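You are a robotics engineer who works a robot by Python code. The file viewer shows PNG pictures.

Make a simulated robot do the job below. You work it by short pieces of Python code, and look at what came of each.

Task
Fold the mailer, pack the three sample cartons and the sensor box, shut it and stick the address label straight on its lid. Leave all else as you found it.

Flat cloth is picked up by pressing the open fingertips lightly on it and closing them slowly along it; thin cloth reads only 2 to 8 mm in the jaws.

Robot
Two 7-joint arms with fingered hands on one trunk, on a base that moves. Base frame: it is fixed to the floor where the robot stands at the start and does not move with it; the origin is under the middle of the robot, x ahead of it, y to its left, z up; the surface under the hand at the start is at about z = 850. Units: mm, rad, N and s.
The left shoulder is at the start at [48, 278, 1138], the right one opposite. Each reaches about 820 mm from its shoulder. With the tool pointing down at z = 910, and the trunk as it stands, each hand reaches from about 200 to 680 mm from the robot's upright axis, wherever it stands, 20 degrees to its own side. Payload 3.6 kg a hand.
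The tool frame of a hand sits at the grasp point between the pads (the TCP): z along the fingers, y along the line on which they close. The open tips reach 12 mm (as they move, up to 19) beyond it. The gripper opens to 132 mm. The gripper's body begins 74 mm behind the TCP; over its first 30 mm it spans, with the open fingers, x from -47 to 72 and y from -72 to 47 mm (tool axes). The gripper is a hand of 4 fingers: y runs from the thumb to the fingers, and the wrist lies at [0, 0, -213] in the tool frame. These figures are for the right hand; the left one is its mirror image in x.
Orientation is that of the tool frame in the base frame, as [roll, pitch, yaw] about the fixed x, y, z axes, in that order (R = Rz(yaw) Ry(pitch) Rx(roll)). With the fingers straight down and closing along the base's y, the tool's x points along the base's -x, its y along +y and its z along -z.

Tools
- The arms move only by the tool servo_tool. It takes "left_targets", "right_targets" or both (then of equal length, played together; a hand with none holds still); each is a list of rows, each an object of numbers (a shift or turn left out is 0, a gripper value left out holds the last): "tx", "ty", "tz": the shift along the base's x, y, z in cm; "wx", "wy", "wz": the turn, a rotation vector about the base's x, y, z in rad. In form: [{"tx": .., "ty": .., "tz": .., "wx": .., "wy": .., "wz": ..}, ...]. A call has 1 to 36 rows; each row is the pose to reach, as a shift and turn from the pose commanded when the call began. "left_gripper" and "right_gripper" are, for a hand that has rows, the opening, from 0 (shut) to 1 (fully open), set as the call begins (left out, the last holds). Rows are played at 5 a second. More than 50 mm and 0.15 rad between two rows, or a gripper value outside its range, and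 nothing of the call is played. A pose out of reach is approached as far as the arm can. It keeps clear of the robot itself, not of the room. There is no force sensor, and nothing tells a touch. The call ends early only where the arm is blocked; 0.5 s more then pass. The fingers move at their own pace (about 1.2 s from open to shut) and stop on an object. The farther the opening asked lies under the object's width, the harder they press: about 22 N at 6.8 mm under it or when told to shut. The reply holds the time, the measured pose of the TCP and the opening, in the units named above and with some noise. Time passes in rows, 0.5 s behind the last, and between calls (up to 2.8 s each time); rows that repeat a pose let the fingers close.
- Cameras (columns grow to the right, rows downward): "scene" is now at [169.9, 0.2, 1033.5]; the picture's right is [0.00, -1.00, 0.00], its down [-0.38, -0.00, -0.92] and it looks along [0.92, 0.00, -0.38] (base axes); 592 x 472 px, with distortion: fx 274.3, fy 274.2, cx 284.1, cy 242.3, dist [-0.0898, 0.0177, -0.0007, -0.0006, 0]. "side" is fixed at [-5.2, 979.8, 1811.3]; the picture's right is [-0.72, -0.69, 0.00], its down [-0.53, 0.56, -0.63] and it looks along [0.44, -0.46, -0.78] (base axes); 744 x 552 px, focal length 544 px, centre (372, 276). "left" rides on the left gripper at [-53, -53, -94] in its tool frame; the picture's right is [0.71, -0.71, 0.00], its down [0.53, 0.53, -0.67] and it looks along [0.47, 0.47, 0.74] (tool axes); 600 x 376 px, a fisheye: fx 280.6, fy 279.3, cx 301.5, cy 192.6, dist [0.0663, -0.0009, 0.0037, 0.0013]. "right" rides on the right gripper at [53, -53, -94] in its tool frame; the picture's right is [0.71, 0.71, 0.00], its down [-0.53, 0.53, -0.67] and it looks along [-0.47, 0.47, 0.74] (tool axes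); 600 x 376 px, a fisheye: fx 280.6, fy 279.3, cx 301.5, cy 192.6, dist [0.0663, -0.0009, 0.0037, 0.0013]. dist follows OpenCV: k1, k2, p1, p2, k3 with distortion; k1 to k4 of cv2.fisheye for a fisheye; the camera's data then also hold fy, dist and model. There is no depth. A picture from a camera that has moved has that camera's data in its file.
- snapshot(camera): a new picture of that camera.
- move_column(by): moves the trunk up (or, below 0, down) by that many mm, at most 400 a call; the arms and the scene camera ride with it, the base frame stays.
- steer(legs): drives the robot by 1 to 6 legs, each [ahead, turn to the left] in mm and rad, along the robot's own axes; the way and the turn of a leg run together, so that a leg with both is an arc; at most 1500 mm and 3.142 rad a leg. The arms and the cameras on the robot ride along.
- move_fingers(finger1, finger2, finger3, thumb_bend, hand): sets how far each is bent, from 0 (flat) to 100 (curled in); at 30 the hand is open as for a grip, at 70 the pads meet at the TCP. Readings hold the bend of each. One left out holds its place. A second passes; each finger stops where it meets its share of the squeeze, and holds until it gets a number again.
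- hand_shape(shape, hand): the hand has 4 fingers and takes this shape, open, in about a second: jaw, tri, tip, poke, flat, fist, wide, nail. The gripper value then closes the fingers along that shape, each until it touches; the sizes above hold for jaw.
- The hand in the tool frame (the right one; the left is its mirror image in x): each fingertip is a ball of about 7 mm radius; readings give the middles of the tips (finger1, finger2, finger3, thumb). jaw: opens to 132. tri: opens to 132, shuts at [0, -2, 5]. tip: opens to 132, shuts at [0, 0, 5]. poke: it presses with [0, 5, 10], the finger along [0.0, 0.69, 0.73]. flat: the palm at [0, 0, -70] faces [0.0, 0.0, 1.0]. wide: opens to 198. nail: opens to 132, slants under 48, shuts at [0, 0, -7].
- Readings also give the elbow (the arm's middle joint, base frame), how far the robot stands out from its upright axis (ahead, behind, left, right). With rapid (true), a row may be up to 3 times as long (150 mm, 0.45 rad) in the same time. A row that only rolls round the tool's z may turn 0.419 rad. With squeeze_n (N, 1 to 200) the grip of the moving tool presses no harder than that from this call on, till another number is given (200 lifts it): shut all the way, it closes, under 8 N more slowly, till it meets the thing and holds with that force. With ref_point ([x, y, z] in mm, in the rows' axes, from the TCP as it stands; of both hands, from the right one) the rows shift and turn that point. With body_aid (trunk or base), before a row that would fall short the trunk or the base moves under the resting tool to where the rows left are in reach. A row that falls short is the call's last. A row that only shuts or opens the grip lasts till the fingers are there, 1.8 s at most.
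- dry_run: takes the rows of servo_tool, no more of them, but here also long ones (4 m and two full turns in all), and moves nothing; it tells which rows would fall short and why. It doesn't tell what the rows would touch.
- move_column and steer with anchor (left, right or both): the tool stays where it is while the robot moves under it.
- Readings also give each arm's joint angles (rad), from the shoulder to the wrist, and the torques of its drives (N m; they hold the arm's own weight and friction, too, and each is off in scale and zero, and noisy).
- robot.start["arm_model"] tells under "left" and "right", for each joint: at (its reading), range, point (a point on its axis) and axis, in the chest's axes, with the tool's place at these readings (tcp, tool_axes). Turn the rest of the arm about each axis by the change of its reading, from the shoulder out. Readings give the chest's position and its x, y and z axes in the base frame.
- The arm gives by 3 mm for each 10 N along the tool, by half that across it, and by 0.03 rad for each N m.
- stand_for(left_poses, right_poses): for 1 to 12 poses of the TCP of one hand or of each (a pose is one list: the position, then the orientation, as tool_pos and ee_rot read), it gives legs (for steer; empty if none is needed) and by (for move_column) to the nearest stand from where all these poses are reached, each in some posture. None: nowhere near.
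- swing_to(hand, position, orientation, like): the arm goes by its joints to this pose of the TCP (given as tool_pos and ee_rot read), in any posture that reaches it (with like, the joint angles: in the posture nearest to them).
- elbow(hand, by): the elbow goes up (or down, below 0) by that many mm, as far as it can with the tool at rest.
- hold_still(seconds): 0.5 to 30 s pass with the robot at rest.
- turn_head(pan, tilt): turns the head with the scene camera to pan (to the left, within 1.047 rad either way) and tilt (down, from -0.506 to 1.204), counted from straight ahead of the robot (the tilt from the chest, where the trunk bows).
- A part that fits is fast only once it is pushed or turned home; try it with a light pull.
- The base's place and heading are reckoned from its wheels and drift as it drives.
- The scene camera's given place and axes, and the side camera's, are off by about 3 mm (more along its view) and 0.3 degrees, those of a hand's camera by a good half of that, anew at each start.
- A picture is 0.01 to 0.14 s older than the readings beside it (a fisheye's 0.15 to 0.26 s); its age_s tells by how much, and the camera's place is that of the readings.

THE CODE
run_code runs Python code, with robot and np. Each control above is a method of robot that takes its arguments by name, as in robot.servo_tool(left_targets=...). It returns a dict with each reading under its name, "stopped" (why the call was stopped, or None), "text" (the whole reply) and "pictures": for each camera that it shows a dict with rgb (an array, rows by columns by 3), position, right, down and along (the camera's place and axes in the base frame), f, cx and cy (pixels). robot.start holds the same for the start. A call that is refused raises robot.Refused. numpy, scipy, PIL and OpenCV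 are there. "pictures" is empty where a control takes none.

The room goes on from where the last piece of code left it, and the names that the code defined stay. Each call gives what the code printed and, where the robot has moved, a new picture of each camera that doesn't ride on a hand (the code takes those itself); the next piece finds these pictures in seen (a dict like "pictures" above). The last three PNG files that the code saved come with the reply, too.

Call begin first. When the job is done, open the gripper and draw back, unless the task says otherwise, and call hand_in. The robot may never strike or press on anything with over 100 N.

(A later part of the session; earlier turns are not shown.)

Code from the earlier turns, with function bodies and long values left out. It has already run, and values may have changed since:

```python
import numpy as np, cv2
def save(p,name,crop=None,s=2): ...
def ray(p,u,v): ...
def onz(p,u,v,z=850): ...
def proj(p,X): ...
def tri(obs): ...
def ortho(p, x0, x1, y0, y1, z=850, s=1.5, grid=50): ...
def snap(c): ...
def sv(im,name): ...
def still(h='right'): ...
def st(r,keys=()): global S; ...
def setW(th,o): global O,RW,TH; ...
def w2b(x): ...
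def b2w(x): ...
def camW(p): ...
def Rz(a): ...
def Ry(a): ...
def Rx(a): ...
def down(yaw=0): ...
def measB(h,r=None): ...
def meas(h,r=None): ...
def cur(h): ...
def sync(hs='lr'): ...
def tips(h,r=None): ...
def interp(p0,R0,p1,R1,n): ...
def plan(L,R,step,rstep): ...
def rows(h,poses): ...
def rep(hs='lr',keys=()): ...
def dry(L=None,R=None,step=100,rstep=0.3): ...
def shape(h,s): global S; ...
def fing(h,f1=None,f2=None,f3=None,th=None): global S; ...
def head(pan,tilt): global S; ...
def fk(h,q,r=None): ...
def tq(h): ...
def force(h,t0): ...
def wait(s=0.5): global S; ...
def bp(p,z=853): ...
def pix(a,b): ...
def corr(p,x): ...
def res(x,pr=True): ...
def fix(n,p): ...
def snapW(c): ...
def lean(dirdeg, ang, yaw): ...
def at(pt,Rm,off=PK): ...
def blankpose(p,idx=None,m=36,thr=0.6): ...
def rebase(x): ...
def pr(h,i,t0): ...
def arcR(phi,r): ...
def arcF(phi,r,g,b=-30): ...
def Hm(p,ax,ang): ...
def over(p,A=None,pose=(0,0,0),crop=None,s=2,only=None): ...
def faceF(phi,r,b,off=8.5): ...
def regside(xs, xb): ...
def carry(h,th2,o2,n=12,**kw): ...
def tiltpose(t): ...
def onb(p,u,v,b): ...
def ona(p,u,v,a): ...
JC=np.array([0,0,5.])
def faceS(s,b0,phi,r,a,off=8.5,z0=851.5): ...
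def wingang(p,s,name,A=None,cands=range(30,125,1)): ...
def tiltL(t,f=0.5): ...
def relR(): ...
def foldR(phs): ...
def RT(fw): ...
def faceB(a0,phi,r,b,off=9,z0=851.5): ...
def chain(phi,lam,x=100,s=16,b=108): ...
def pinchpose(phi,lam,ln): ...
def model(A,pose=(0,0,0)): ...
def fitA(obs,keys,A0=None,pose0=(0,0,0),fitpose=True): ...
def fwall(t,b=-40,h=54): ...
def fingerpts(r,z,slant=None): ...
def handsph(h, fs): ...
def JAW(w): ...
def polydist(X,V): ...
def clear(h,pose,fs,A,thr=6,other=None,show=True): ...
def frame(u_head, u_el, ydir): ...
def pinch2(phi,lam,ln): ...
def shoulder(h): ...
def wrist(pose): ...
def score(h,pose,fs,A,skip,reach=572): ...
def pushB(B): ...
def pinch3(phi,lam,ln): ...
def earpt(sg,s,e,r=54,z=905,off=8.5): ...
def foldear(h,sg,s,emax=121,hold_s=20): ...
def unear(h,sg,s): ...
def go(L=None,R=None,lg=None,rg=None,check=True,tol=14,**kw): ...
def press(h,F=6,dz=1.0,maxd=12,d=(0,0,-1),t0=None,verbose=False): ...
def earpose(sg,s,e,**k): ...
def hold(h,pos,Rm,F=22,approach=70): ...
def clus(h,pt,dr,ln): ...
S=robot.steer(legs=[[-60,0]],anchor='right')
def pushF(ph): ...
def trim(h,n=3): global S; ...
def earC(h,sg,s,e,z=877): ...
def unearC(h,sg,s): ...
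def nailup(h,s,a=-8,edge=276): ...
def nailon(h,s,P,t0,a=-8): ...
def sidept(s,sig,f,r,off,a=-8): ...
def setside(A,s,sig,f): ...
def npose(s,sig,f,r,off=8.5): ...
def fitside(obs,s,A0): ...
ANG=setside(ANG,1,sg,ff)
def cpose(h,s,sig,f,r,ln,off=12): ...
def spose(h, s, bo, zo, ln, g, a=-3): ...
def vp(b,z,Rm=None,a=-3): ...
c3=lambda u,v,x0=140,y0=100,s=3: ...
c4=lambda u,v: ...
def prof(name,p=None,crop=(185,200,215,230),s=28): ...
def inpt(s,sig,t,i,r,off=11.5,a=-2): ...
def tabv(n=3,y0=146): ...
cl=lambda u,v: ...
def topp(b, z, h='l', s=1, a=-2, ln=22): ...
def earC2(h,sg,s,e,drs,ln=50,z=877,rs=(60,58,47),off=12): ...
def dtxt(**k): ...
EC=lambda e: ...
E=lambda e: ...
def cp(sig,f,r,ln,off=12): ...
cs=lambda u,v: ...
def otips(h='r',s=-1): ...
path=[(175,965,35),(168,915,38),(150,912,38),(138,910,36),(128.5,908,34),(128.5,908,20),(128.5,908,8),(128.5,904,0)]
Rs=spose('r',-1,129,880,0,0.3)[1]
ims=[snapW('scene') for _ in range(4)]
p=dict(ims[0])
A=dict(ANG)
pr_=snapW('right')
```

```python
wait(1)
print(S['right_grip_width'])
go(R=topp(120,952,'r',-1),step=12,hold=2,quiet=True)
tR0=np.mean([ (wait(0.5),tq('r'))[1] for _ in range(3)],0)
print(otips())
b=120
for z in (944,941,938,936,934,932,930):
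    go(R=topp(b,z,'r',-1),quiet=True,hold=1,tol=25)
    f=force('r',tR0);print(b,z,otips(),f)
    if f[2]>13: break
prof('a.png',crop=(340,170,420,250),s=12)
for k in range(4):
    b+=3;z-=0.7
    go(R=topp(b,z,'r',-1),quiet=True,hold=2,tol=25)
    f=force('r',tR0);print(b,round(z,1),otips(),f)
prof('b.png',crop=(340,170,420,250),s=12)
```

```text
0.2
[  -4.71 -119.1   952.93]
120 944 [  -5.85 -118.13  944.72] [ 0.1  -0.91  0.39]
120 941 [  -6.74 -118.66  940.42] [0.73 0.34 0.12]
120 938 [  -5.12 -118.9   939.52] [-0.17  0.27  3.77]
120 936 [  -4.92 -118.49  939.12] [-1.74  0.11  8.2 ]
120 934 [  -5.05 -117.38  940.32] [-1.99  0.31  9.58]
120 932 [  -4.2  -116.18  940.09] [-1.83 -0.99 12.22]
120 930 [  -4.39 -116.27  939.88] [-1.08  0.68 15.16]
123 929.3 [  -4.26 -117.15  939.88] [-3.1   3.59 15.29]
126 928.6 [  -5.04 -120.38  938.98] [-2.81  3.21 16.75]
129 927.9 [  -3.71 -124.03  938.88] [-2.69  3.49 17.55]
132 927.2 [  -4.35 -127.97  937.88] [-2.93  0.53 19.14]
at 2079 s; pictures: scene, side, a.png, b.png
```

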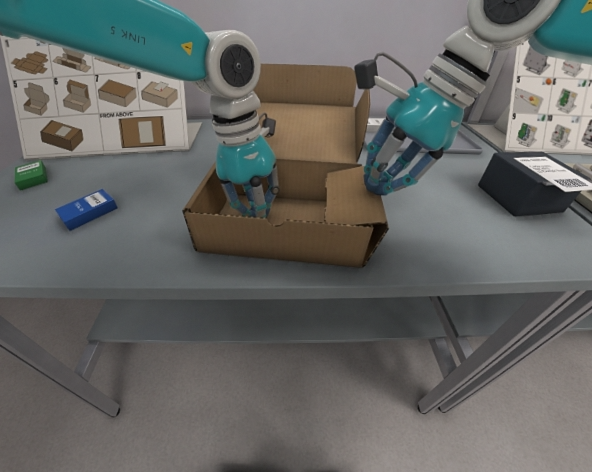

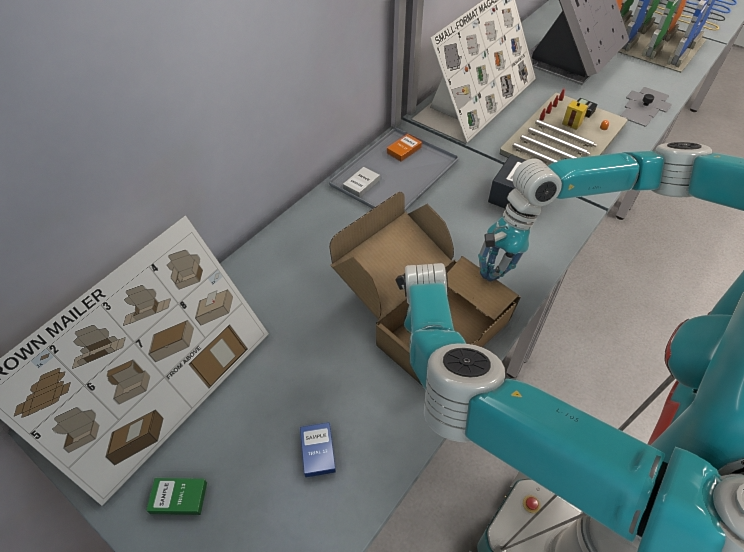

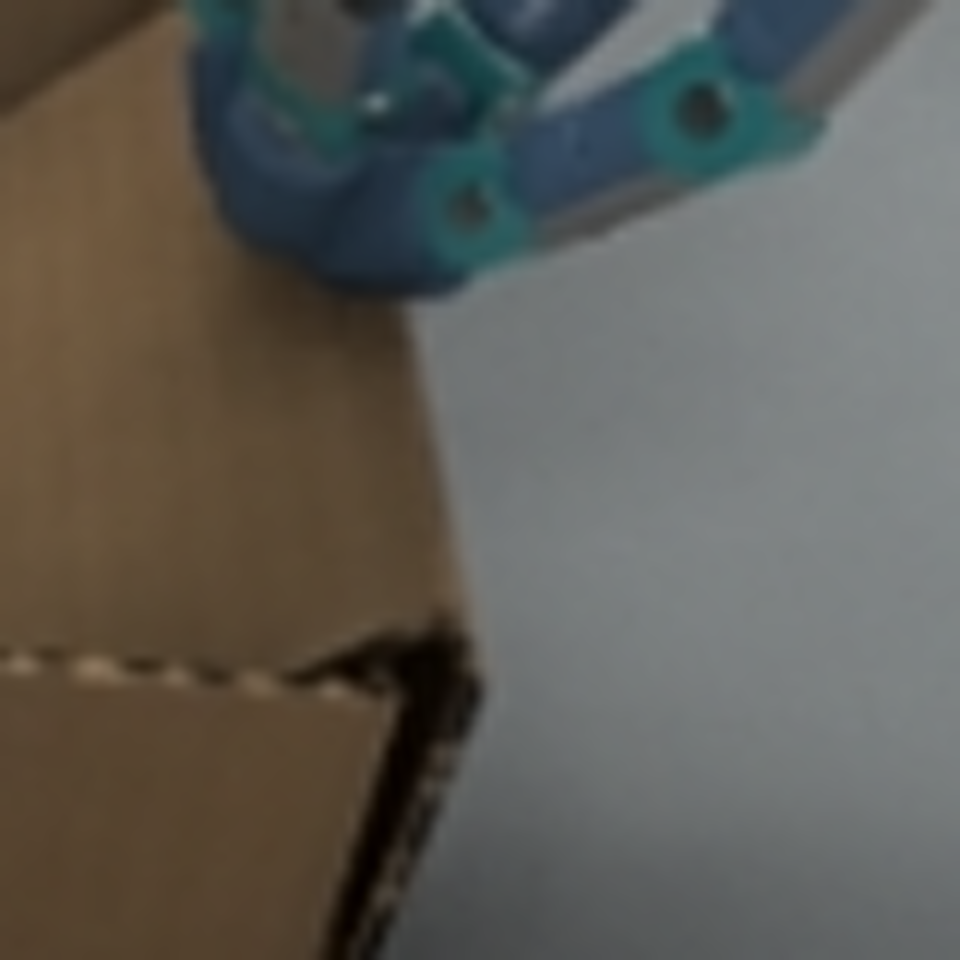

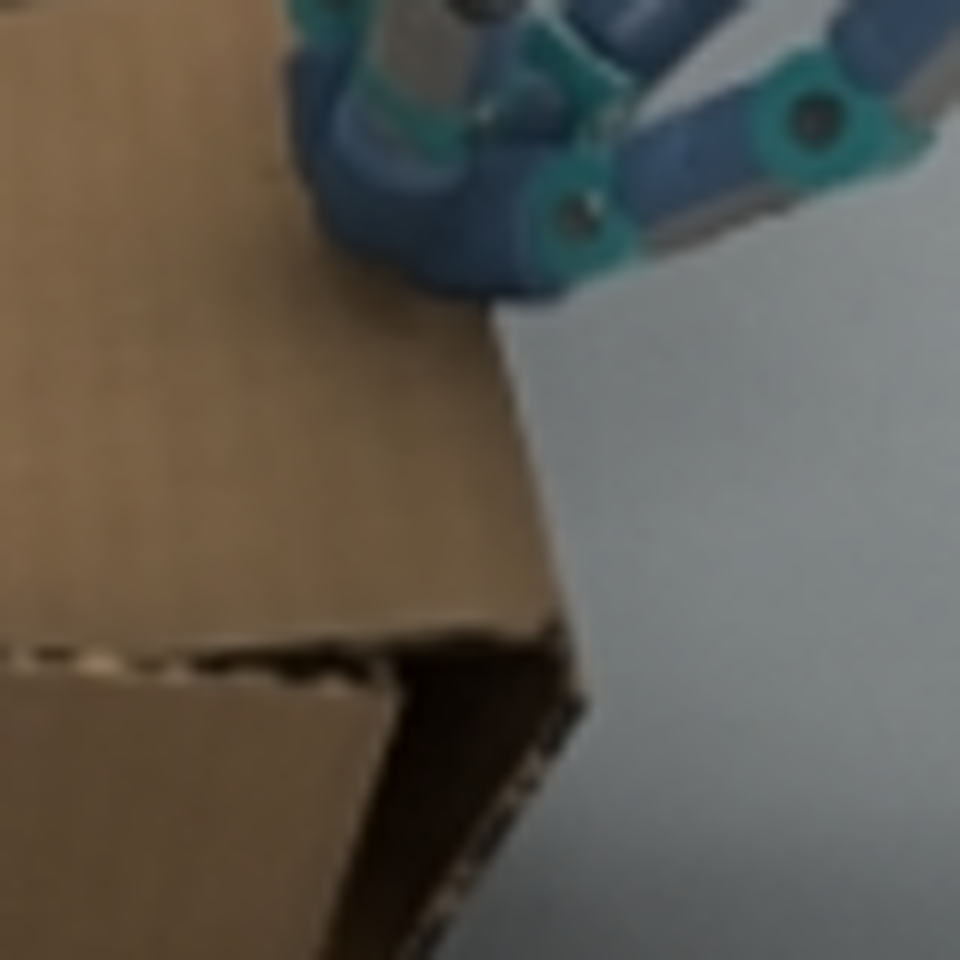

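```python
b=133
for k in range(14):
    f=force('r',tR0)
    if f[2]<26: z-=2
    go(R=topp(b,z,'r',-1),quiet=True,hold=1,tol=25);wait(2.5)
    f=force('r',tR0);o=otips();print(b,round(z,1),o,f)
    if o[2]<930 : break
prof('b.png',crop=(340,170,420,250),s=12)
```

```text
133 925.2 [  -4.34 -130.96  939.08] [-2.73  0.2  21.64]
133 923.2 [  -3.9  -129.72  938.68] [-5.13  0.06 24.8 ]
133 921.2 [  -3.88 -129.63  938.48] [-4.93 -1.5  27.16]
133 921.2 [  -3.88 -129.63  938.38] [-5.25 -1.78 27.73]
133 921.2 [  -3.88 -129.63  938.28] [-5.61 -1.84 27.19]
133 921.2 [  -3.88 -129.73  938.18] [-5.96 -2.22 28.49]
133 921.2 [  -3.88 -129.73  938.18] [-6.09 -1.54 28.01]
133 921.2 [  -3.3  -129.11  937.38] [-5.5  -2.43 27.93]
133 921.2 [  -3.3  -129.11  937.28] [-5.52 -2.36 28.  ]
133 921.2 [  -3.3  -129.21  937.18] [-5.96 -2.08 28.32]
133 921.2 [  -3.3  -129.21  937.08] [-5.48 -2.27 28.  ]
133 921.2 [  -3.3  -129.21  936.98] [-5.01 -2.35 27.64]
133 921.2 [  -3.3  -129.31  936.88] [-5.61 -2.18 27.59]
133 921.2 [  -2.36 -130.38  936.38] [-5.46 -2.29 26.56]
at 2121 s; pictures: scene, side, b.png
```

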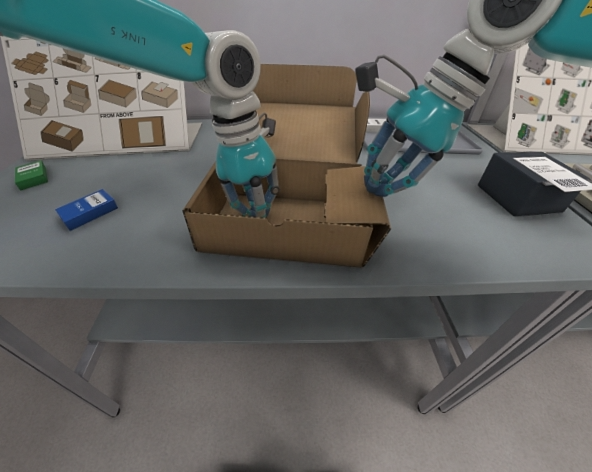

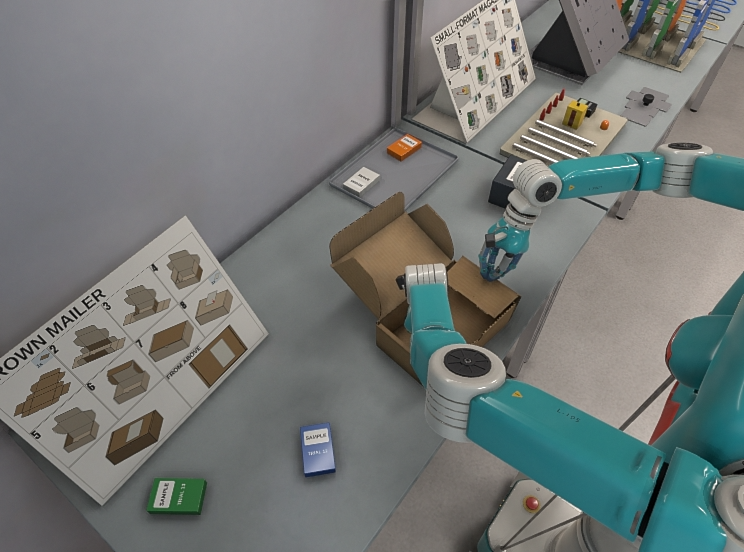

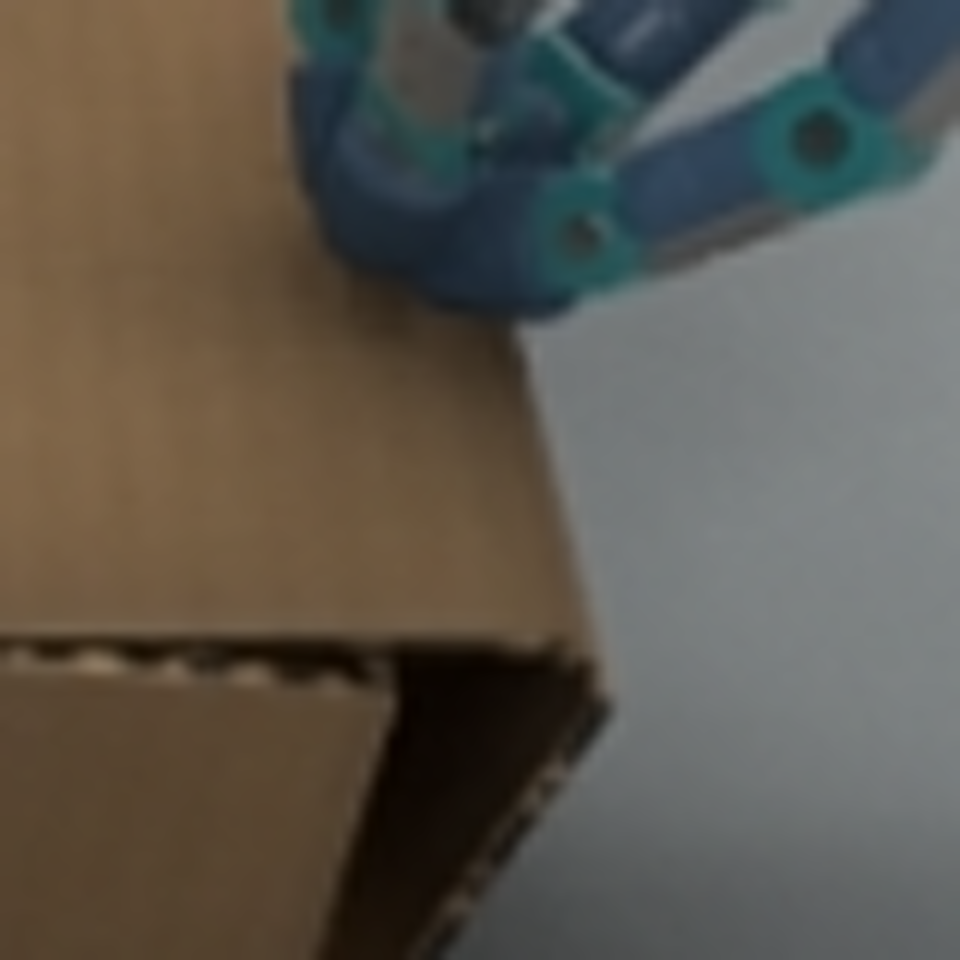

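```python
for k in range(16):
    f=force('r',tR0);o=otips()
    lim=32 if o[2]>933 else 26
    if f[2]<lim: z-=1.5
    go(R=topp(b,z,'r',-1),quiet=True,hold=1,tol=25);wait(2.5)
    f=force('r',tR0);o=otips();print(b,round(z,1),o,f)
    if o[2]<930 : break
prof('b.png',crop=(340,170,420,250),s=12)
```

```text
133 919.7 [  -3.45 -130.22  935.18] [-5.94 -2.44 28.57]
133 918.2 [  -3.7  -130.01  934.69] [-5.74 -4.07 28.33]
133 916.7 [  -2.51 -131.44  934.18] [-8.46 -5.94 30.36]
133 915.2 [  -2.03 -130.82  932.88] [-7.21 -4.17 30.89]
133 915.2 [  -2.02 -130.92  932.68] [-6.92 -4.43 29.29]
133 915.2 [  -2.02 -130.91  932.57] [-6.17 -4.37 28.96]
133 915.2 [  -2.02 -130.91  932.57] [-6.49 -4.03 28.88]
133 915.2 [  -2.02 -130.91  932.57] [-6.57 -4.35 29.25]
133 915.2 [  -2.02 -130.91  932.57] [-6.52 -4.17 29.09]
133 915.2 [  -2.02 -130.91  932.57] [-6.73 -5.19 30.62]
133 915.2 [  -2.02 -130.91  932.47] [-6.64 -4.39 29.12]
133 915.2 [  -2.02 -130.91  932.47] [-6.53 -4.32 28.99]
133 915.2 [  -2.02 -130.91  932.47] [-6.05 -4.37 28.93]
133 915.2 [  -2.02 -130.91  932.47] [-6.61 -4.21 29.43]
133 915.2 [  -2.02 -130.91  932.47] [-6.8  -4.73 29.62]
133 915.2 [  -2.02 -130.91  932.47] [-6.61 -4.34 30.01]
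at 2170 s; pictures: scene, side, b.png
```

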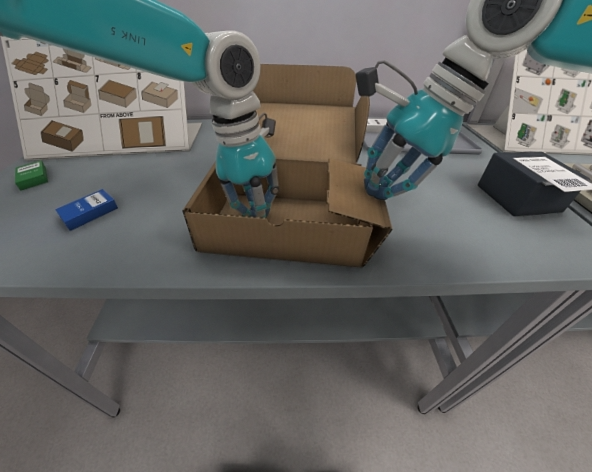

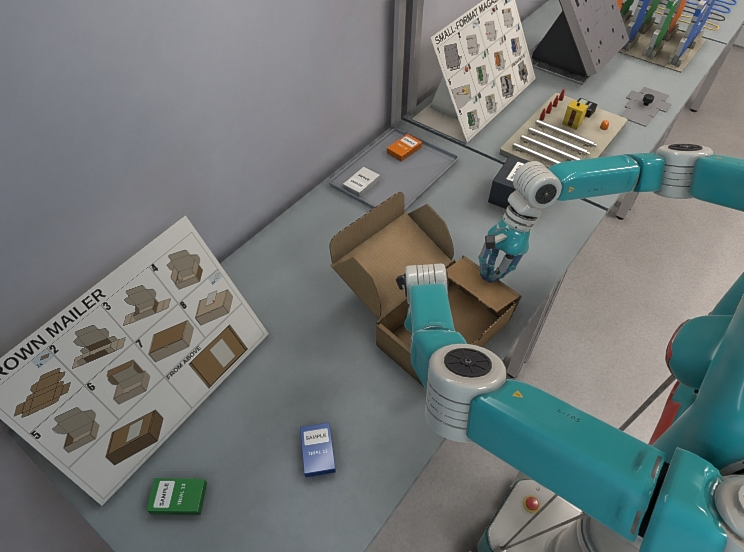

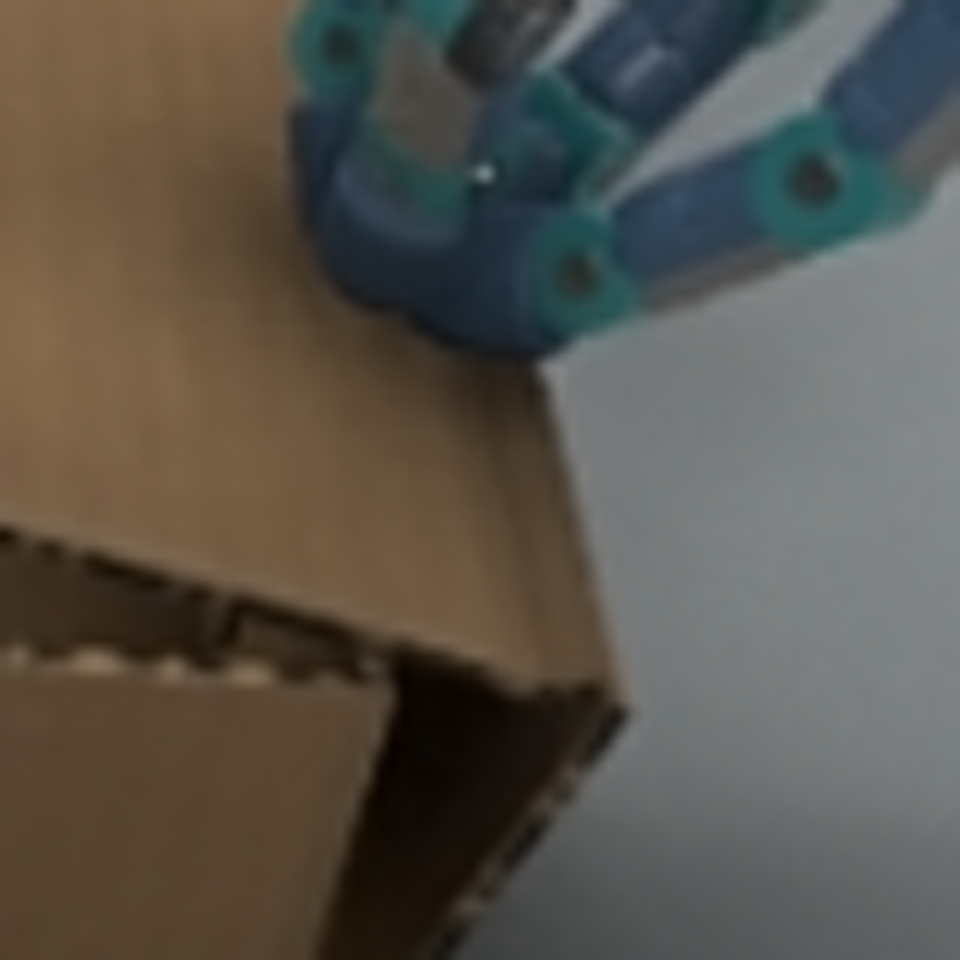

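```python
go(R=[topp(132,932,'r',-1),topp(135,950,'r',-1),topp(150,975,'r',-1)],step=6,quiet=True,tol=25,hold=2)
ims=[snapW('scene') for _ in range(4)];p=dict(ims[0]);p['rgb']=np.mean([i['rgb'] for i in ims],0).astype(np.uint8)
save(p,'a.png',crop=(315,150,405,270),s=8)
A=dict(ANG);A.update(sR=73,tR=88,iR=0)
sv(over(p,A,crop=(315,150,405,270),s=8,only=['F','sR','tR','iR']),'b.png')
```

```text
at 2173 s; pictures: scene, side, a.png, b.png
```

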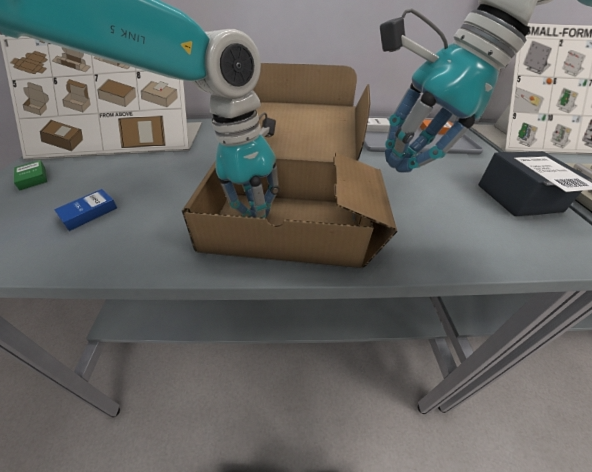

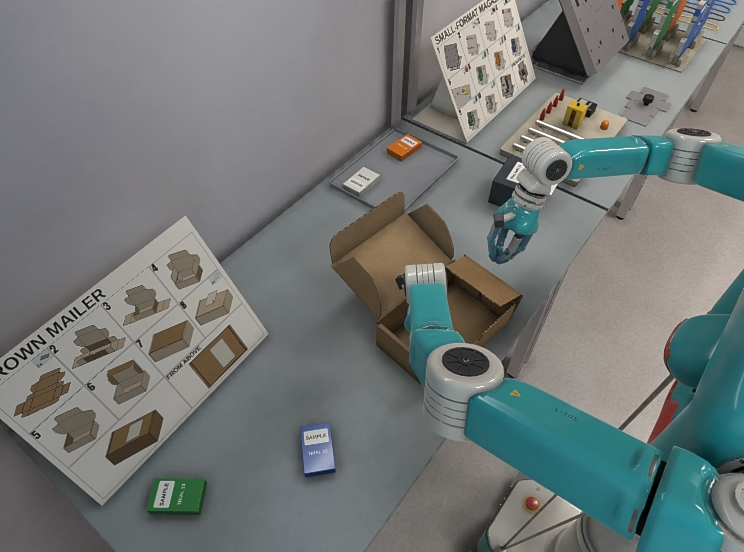

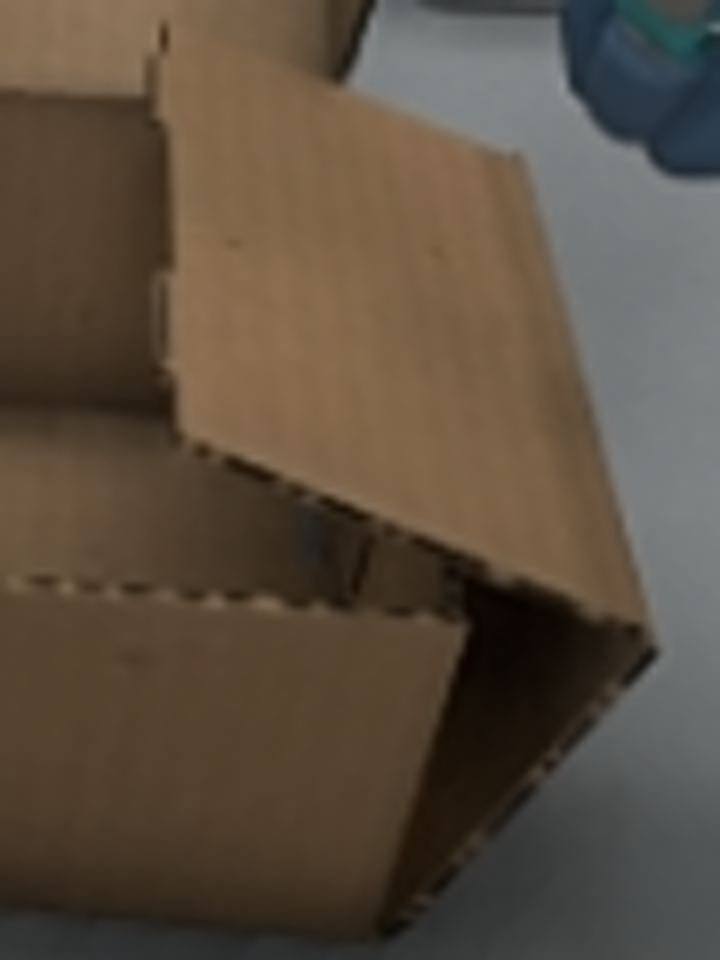

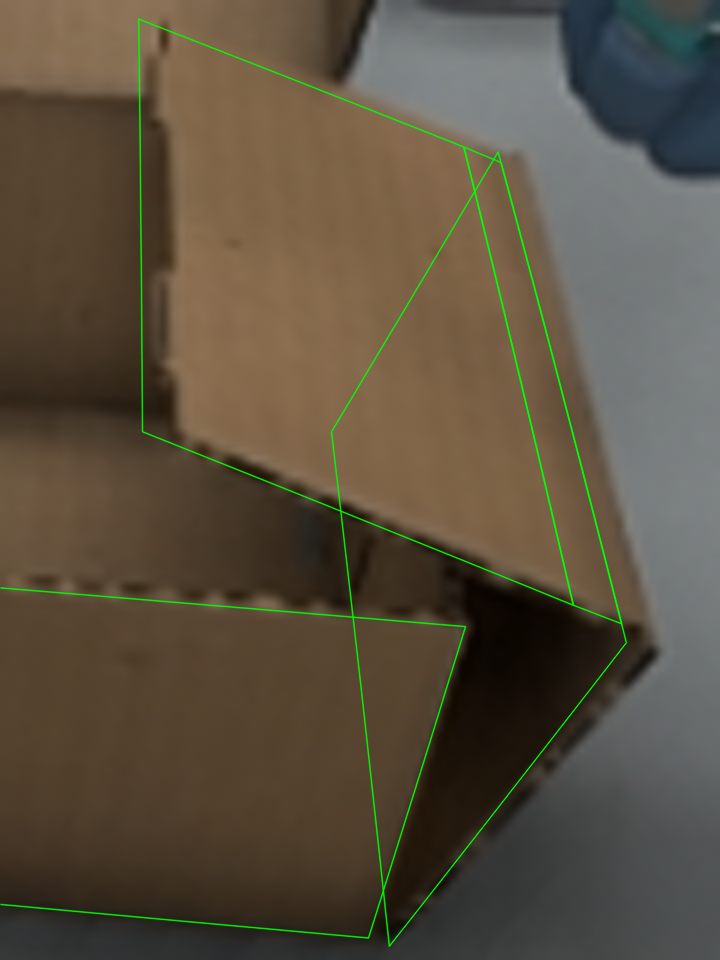

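```python
go(R=spose('r',-1,*path[0],0.6),rg=0.6,hold=4,quiet=True)
go(R=[spose('r',-1,*q,0.6) for q in path[1:5]],step=10,hold=2,quiet=True)
go(R=[spose('r',-1,*q,0.6) for q in path[5:]],step=8,rstep=0.06,hold=2)
prof('a.png',crop=(345,190,405,250),s=14)
for g,z in((0.5,898),(0.4,889),(0.32,880)):
    go(R=spose('r',-1,129,z,0,g),rg=g,hold=5,squeeze_n=14,quiet=True)
    print(g,S['right_grip_width'],tips('r')[:,1:].ravel())
save(snapW('right'),'b.png')
prof('c.png',crop=(345,190,405,250),s=14)
```

```text
r [ -5.9 -96.5 908. ] err [-2.9 -0.9 -1. ] rerr [-0.1 -0.1  0. ] w 79.1 q [ 1.1   0.41 -1.13  1.32 -1.99  1.52 -1.18]
0.5 68.5 [ -69.15  897.16 -129.89  896.77 -129.86  897.64  -73.02  897.74]
0.4 47.9 [ -83.8   889.17 -126.86  889.38 -127.5   889.43  -85.92  889.03]
0.32 43.7 [ -91.08  882.23 -127.01  882.36 -125.68  882.57  -91.38  881.13]
at 2185 s; pictures: scene, side, a.png, b.png, c.png
```

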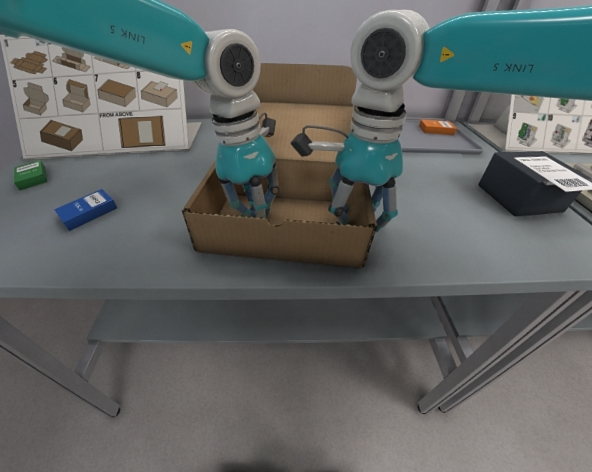

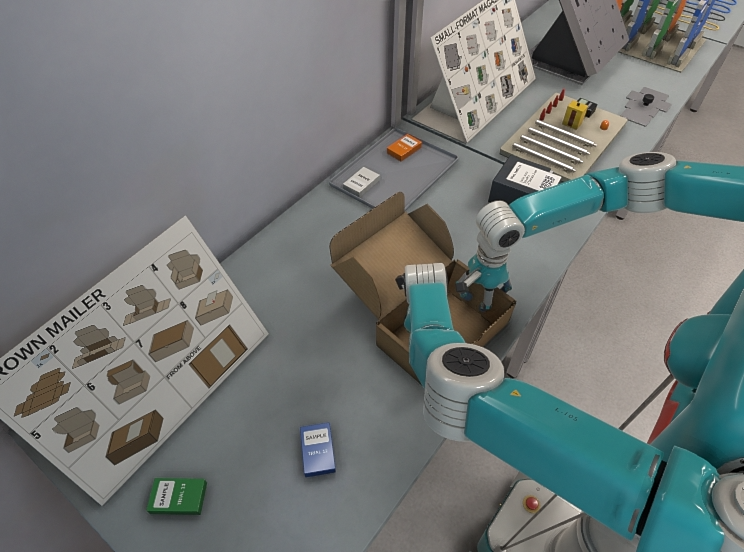

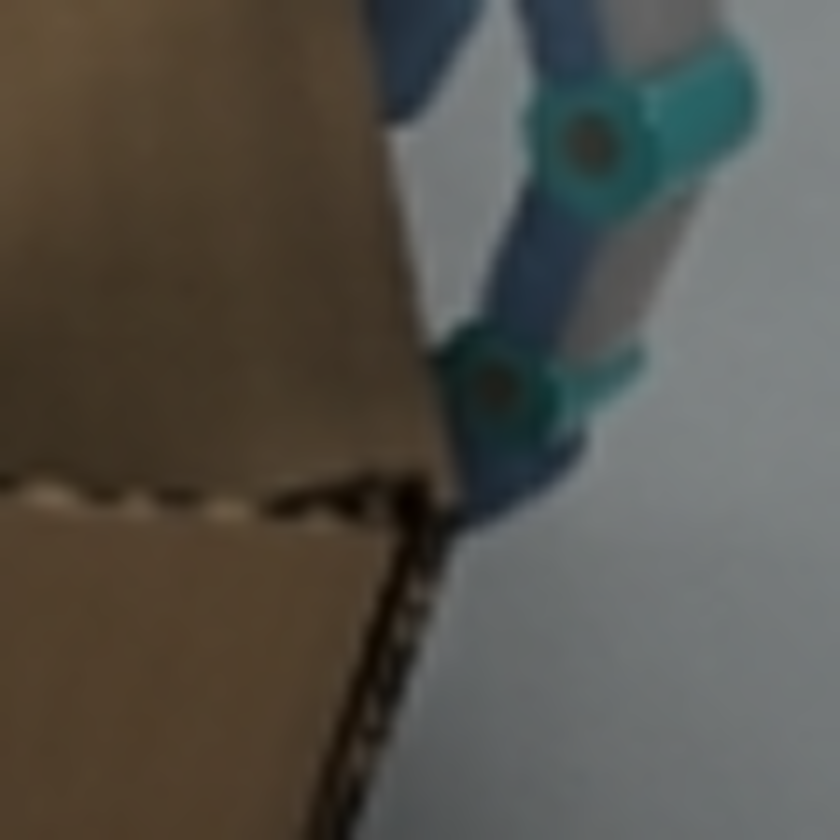

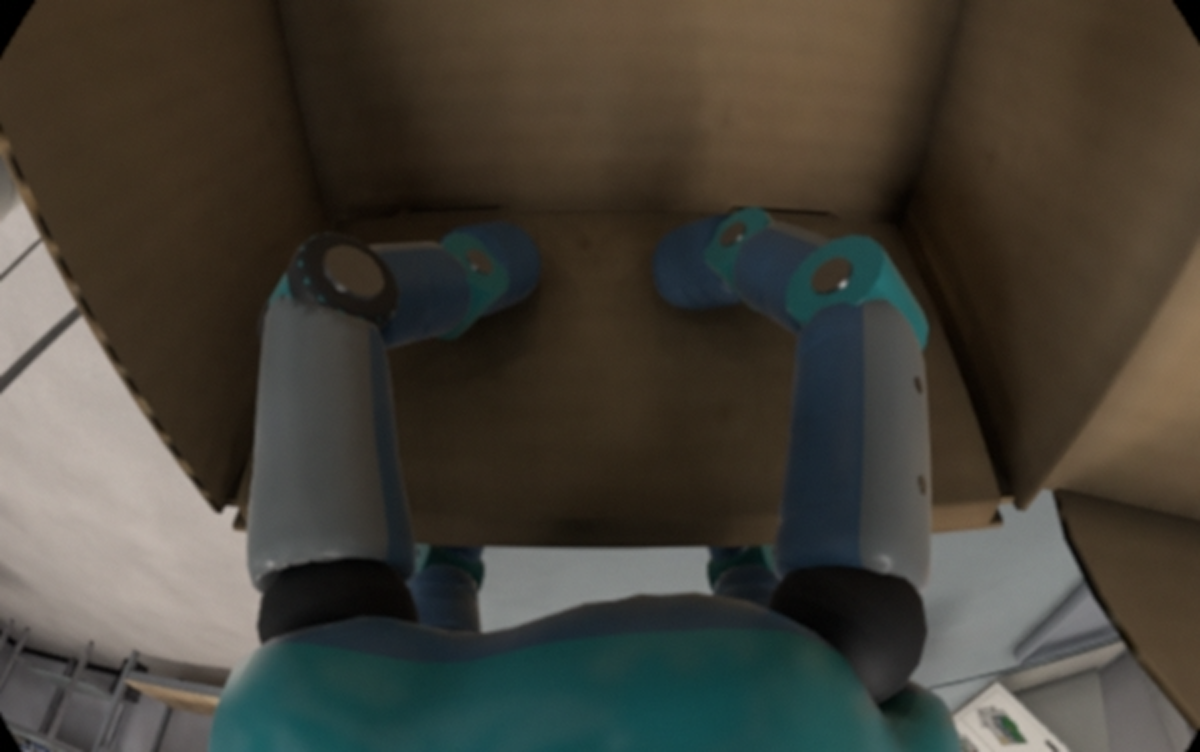

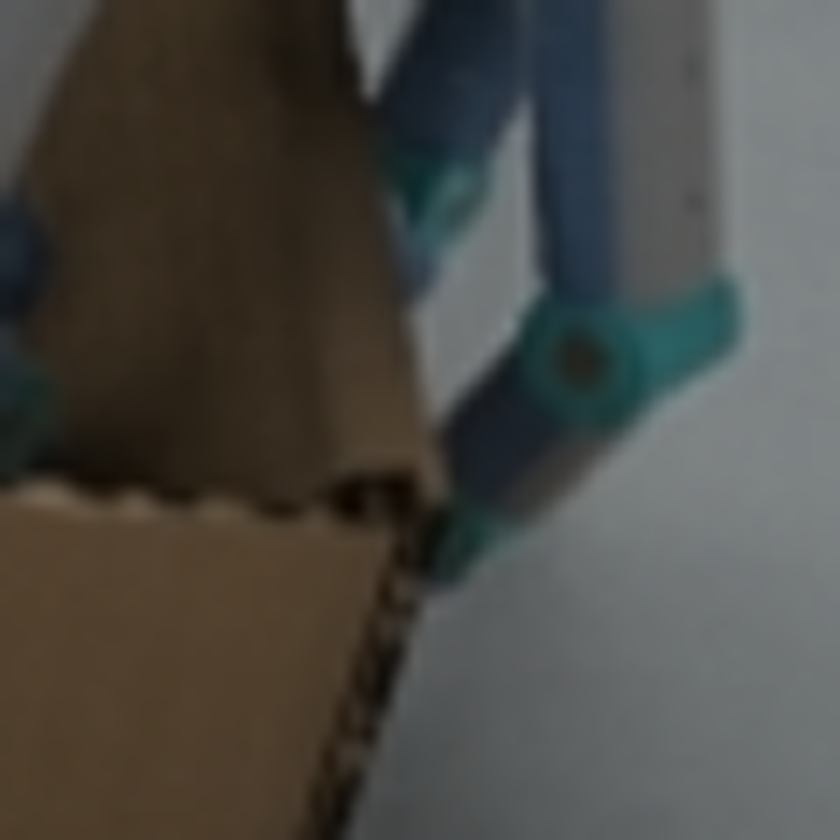

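```python
wait(8)
go(R=at([-3,-112,874],Rs,JC),rg=0,step=3,hold=3,squeeze_n=200,quiet=True)
print(S['right_grip_width'],tips('r')[:,1:].ravel())
go(R=at([-3,-116.5,874],Rs,JC),step=2,hold=4)
wait(3);print(S['right_grip_width'],tips('r')[:,1:].ravel());rep('r')
save(snapW('right'),'b.png')
prof('c.png',crop=(345,190,405,250),s=14)
```

```text
30.3 [-106.85  878.63 -124.76  876.8  -125.3   877.96 -106.77  878.49]
  r [  -5.1 -116.7  878.4] err [-2.1 -0.2 -0.6] rerr [-0.3 -0.2  0.3] w 29.7 q [ 1.05  0.44 -1.16  1.31 -2.01  1.46 -1.22]
29.5 [-107.14  878.9  -124.12  876.46 -125.61  878.1  -107.08  878.73]
  r [  -5.1 -116.7  878.4] err [-2.1 -0.2 -0.6] rerr [-0.2 -0.2  0.3] w 29.5 q [ 1.05  0.44 -1.16  1.31 -2.01  1.46 -1.22]
at 2199 s; pictures: scene, side, b.png, c.png
```

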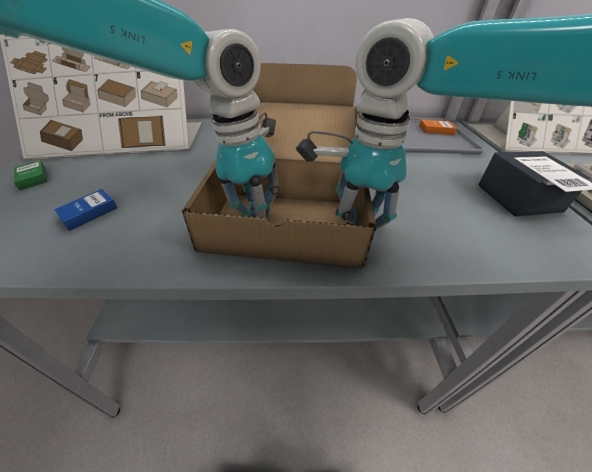

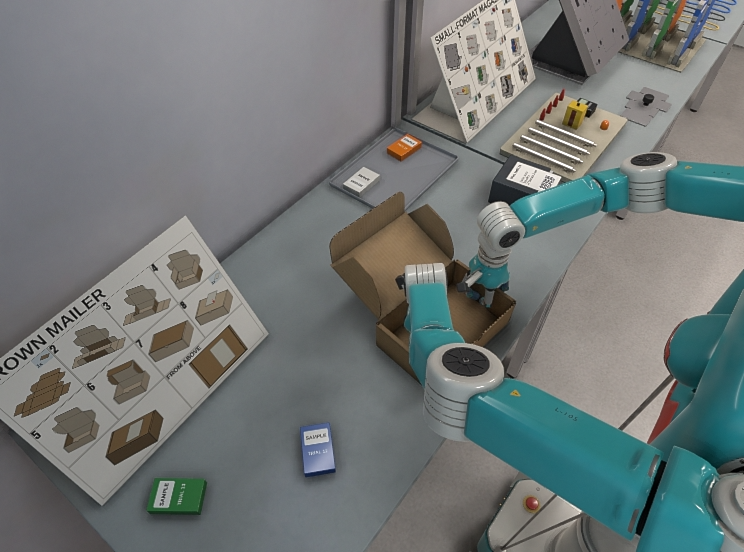

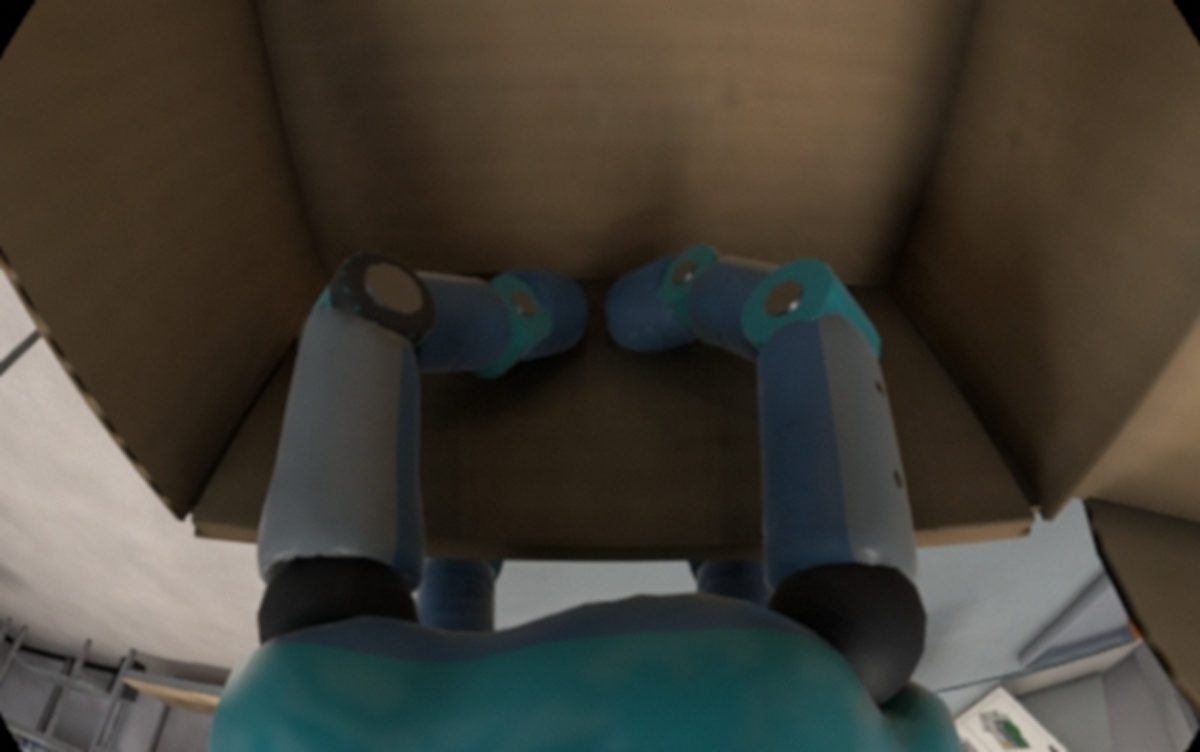

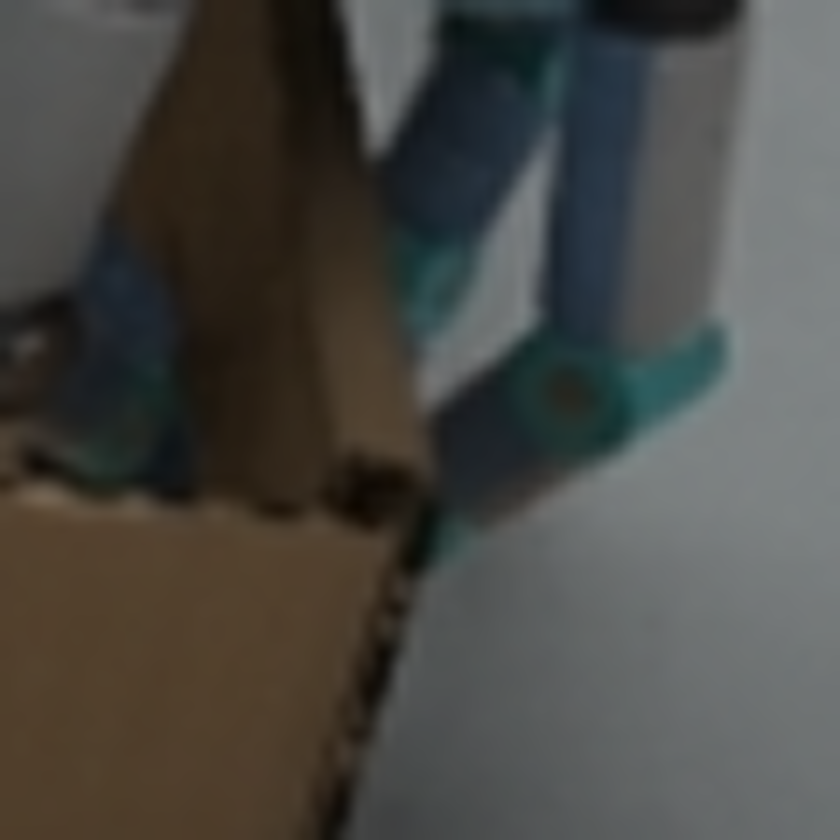

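```python
go(R=(None,None),rg=0,squeeze_n=4,hold=8,quiet=True)
print(S['right_grip_width'],tips('r')[:,1:].ravel())
prof('a.png',crop=(345,190,405,250),s=14)
go(R=(None,None),rg=0.55,hold=8,quiet=True)
print(tips('r')[:,1:].ravel(),S['right_grip_width'])
wait(1)
save(snapW('right'),'b.png')
prof('c.png',crop=(345,190,405,250),s=14)
```

```text
23.1 [-107.32  876.8  -127.68  875.45 -127.37  875.6  -107.    875.74]
[ -88.7   873.3  -147.81  874.45 -148.4   874.    -86.95  874.44] 72.1
at 2205 s; pictures: scene, side, a.png, b.png, c.png
```

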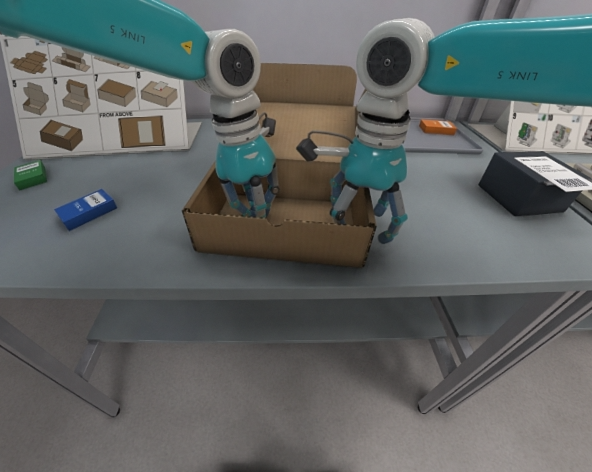

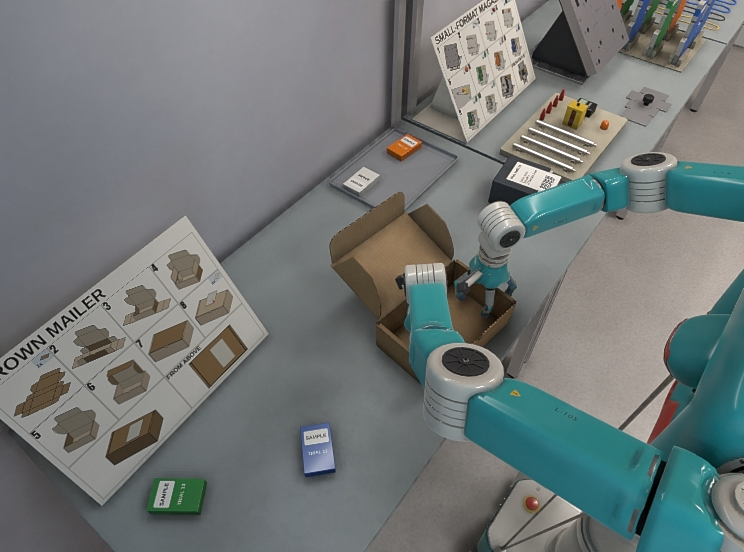

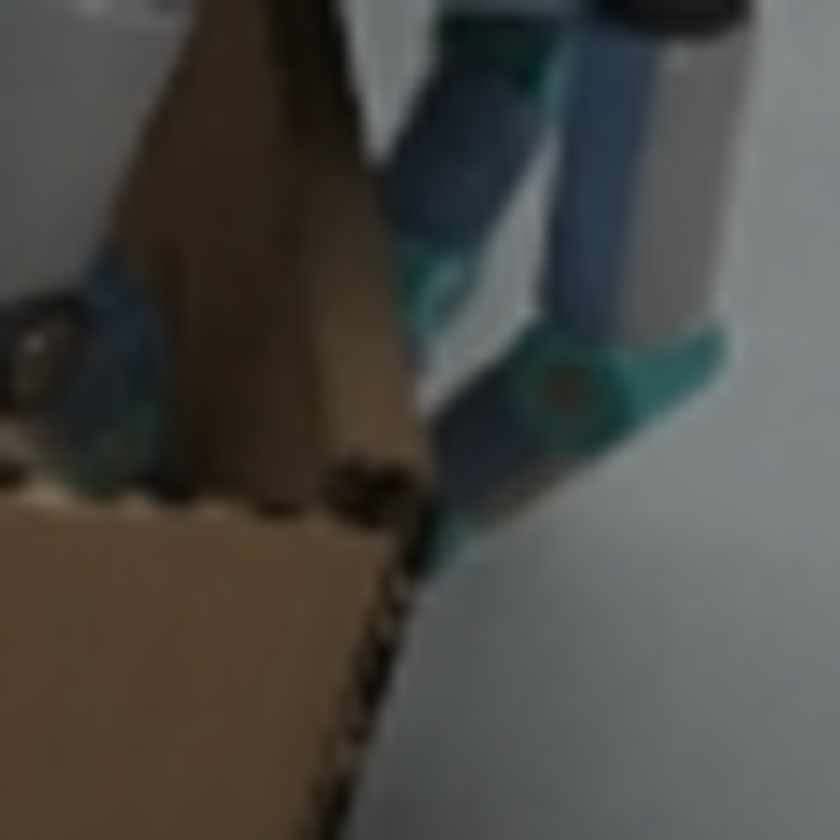

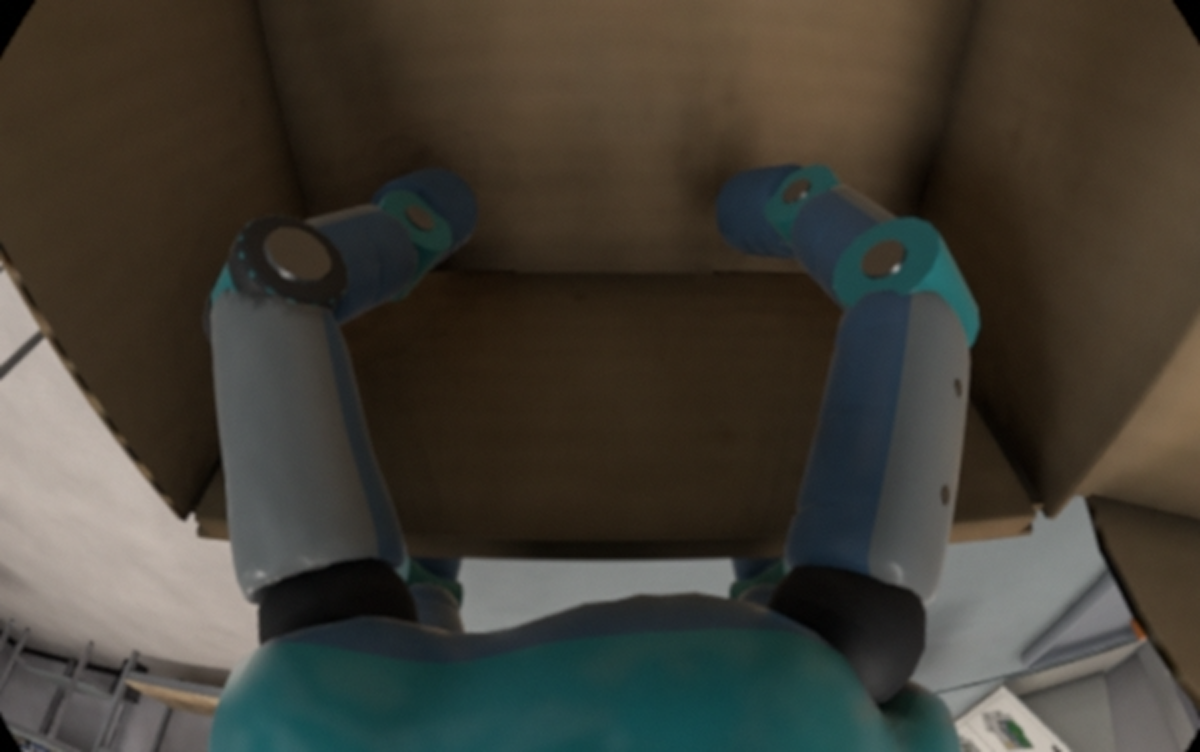

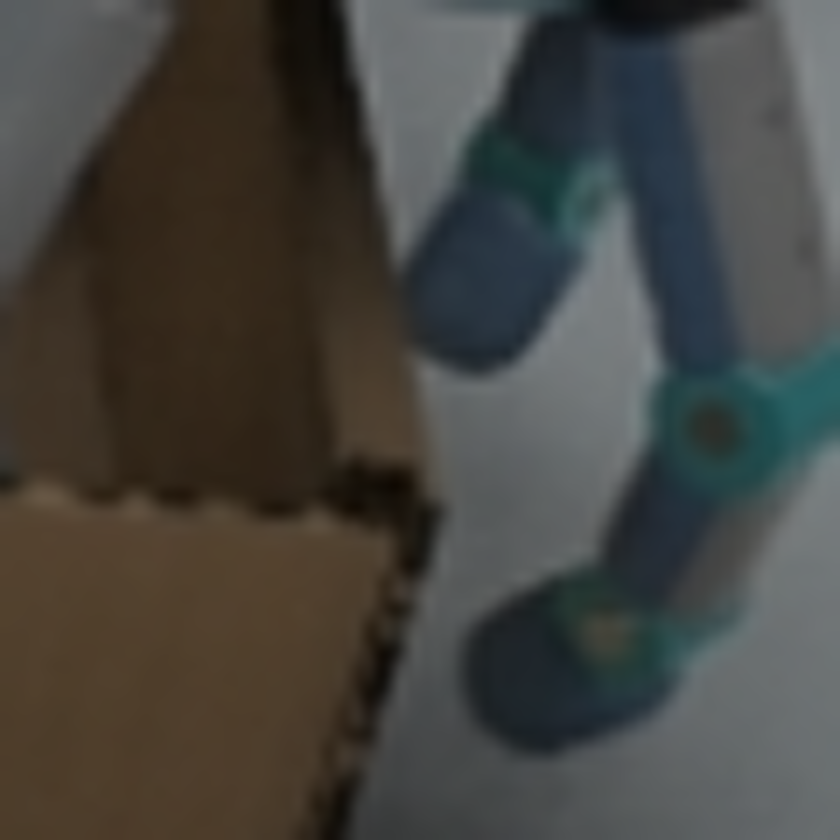

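```python
go(R=[at([-3,-117,915],Rs,JC),at([-3,-117,965],Rs,JC)],step=15,squeeze_n=200,quiet=True)
go(R=topp(114,955,'r',-1),rg=0,hold=8,quiet=True)
wait(1)
tR0=np.mean([ (wait(0.5),tq('r'))[1] for _ in range(3)],0)
prof('a.png',crop=(345,190,405,250),s=14)
for z in (942,939,936,934,932,930,928,926,924):
    go(R=topp(114.5,z,'r',-1),quiet=True,hold=1,tol=25)
    f=force('r',tR0);print(z,otips(),f)
    if f[2]>18: break
wait(10);print(otips(),force('r',tR0))
go(R=topp(114.5,965,'r',-1),step=8,quiet=True,hold=2)
prof('b.png',crop=(345,190,405,250),s=14)
prof('c.png',crop=(170,185,230,245),s=14)
```

```text
942 [  -5.24 -114.02  939.12] [-0.26 -0.21  0.84]
939 [  -3.57 -112.95  937.92] [-0.63 -1.31  1.89]
936 [  -2.79 -113.13  937.7 ] [-1.53 -1.2   5.75]
934 [  -2.98 -113.13  937.29] [-0.58 -2.    7.61]
932 [  -3.4  -112.64  935.19] [-2.32 -1.97 10.68]
930 [  -3.69 -112.72  934.79] [-1.58 -0.95 13.46]
928 [  -4.35 -113.44  934.69] [-0.98  0.08 15.29]
926 [  -4.25 -113.34  934.59] [-5.3  -3.3  22.51]
[  -4.25 -113.34  934.59] [-3.62 -1.76 19.08]
at 2229 s; pictures: scene, side, a.png, b.png, c.png
```

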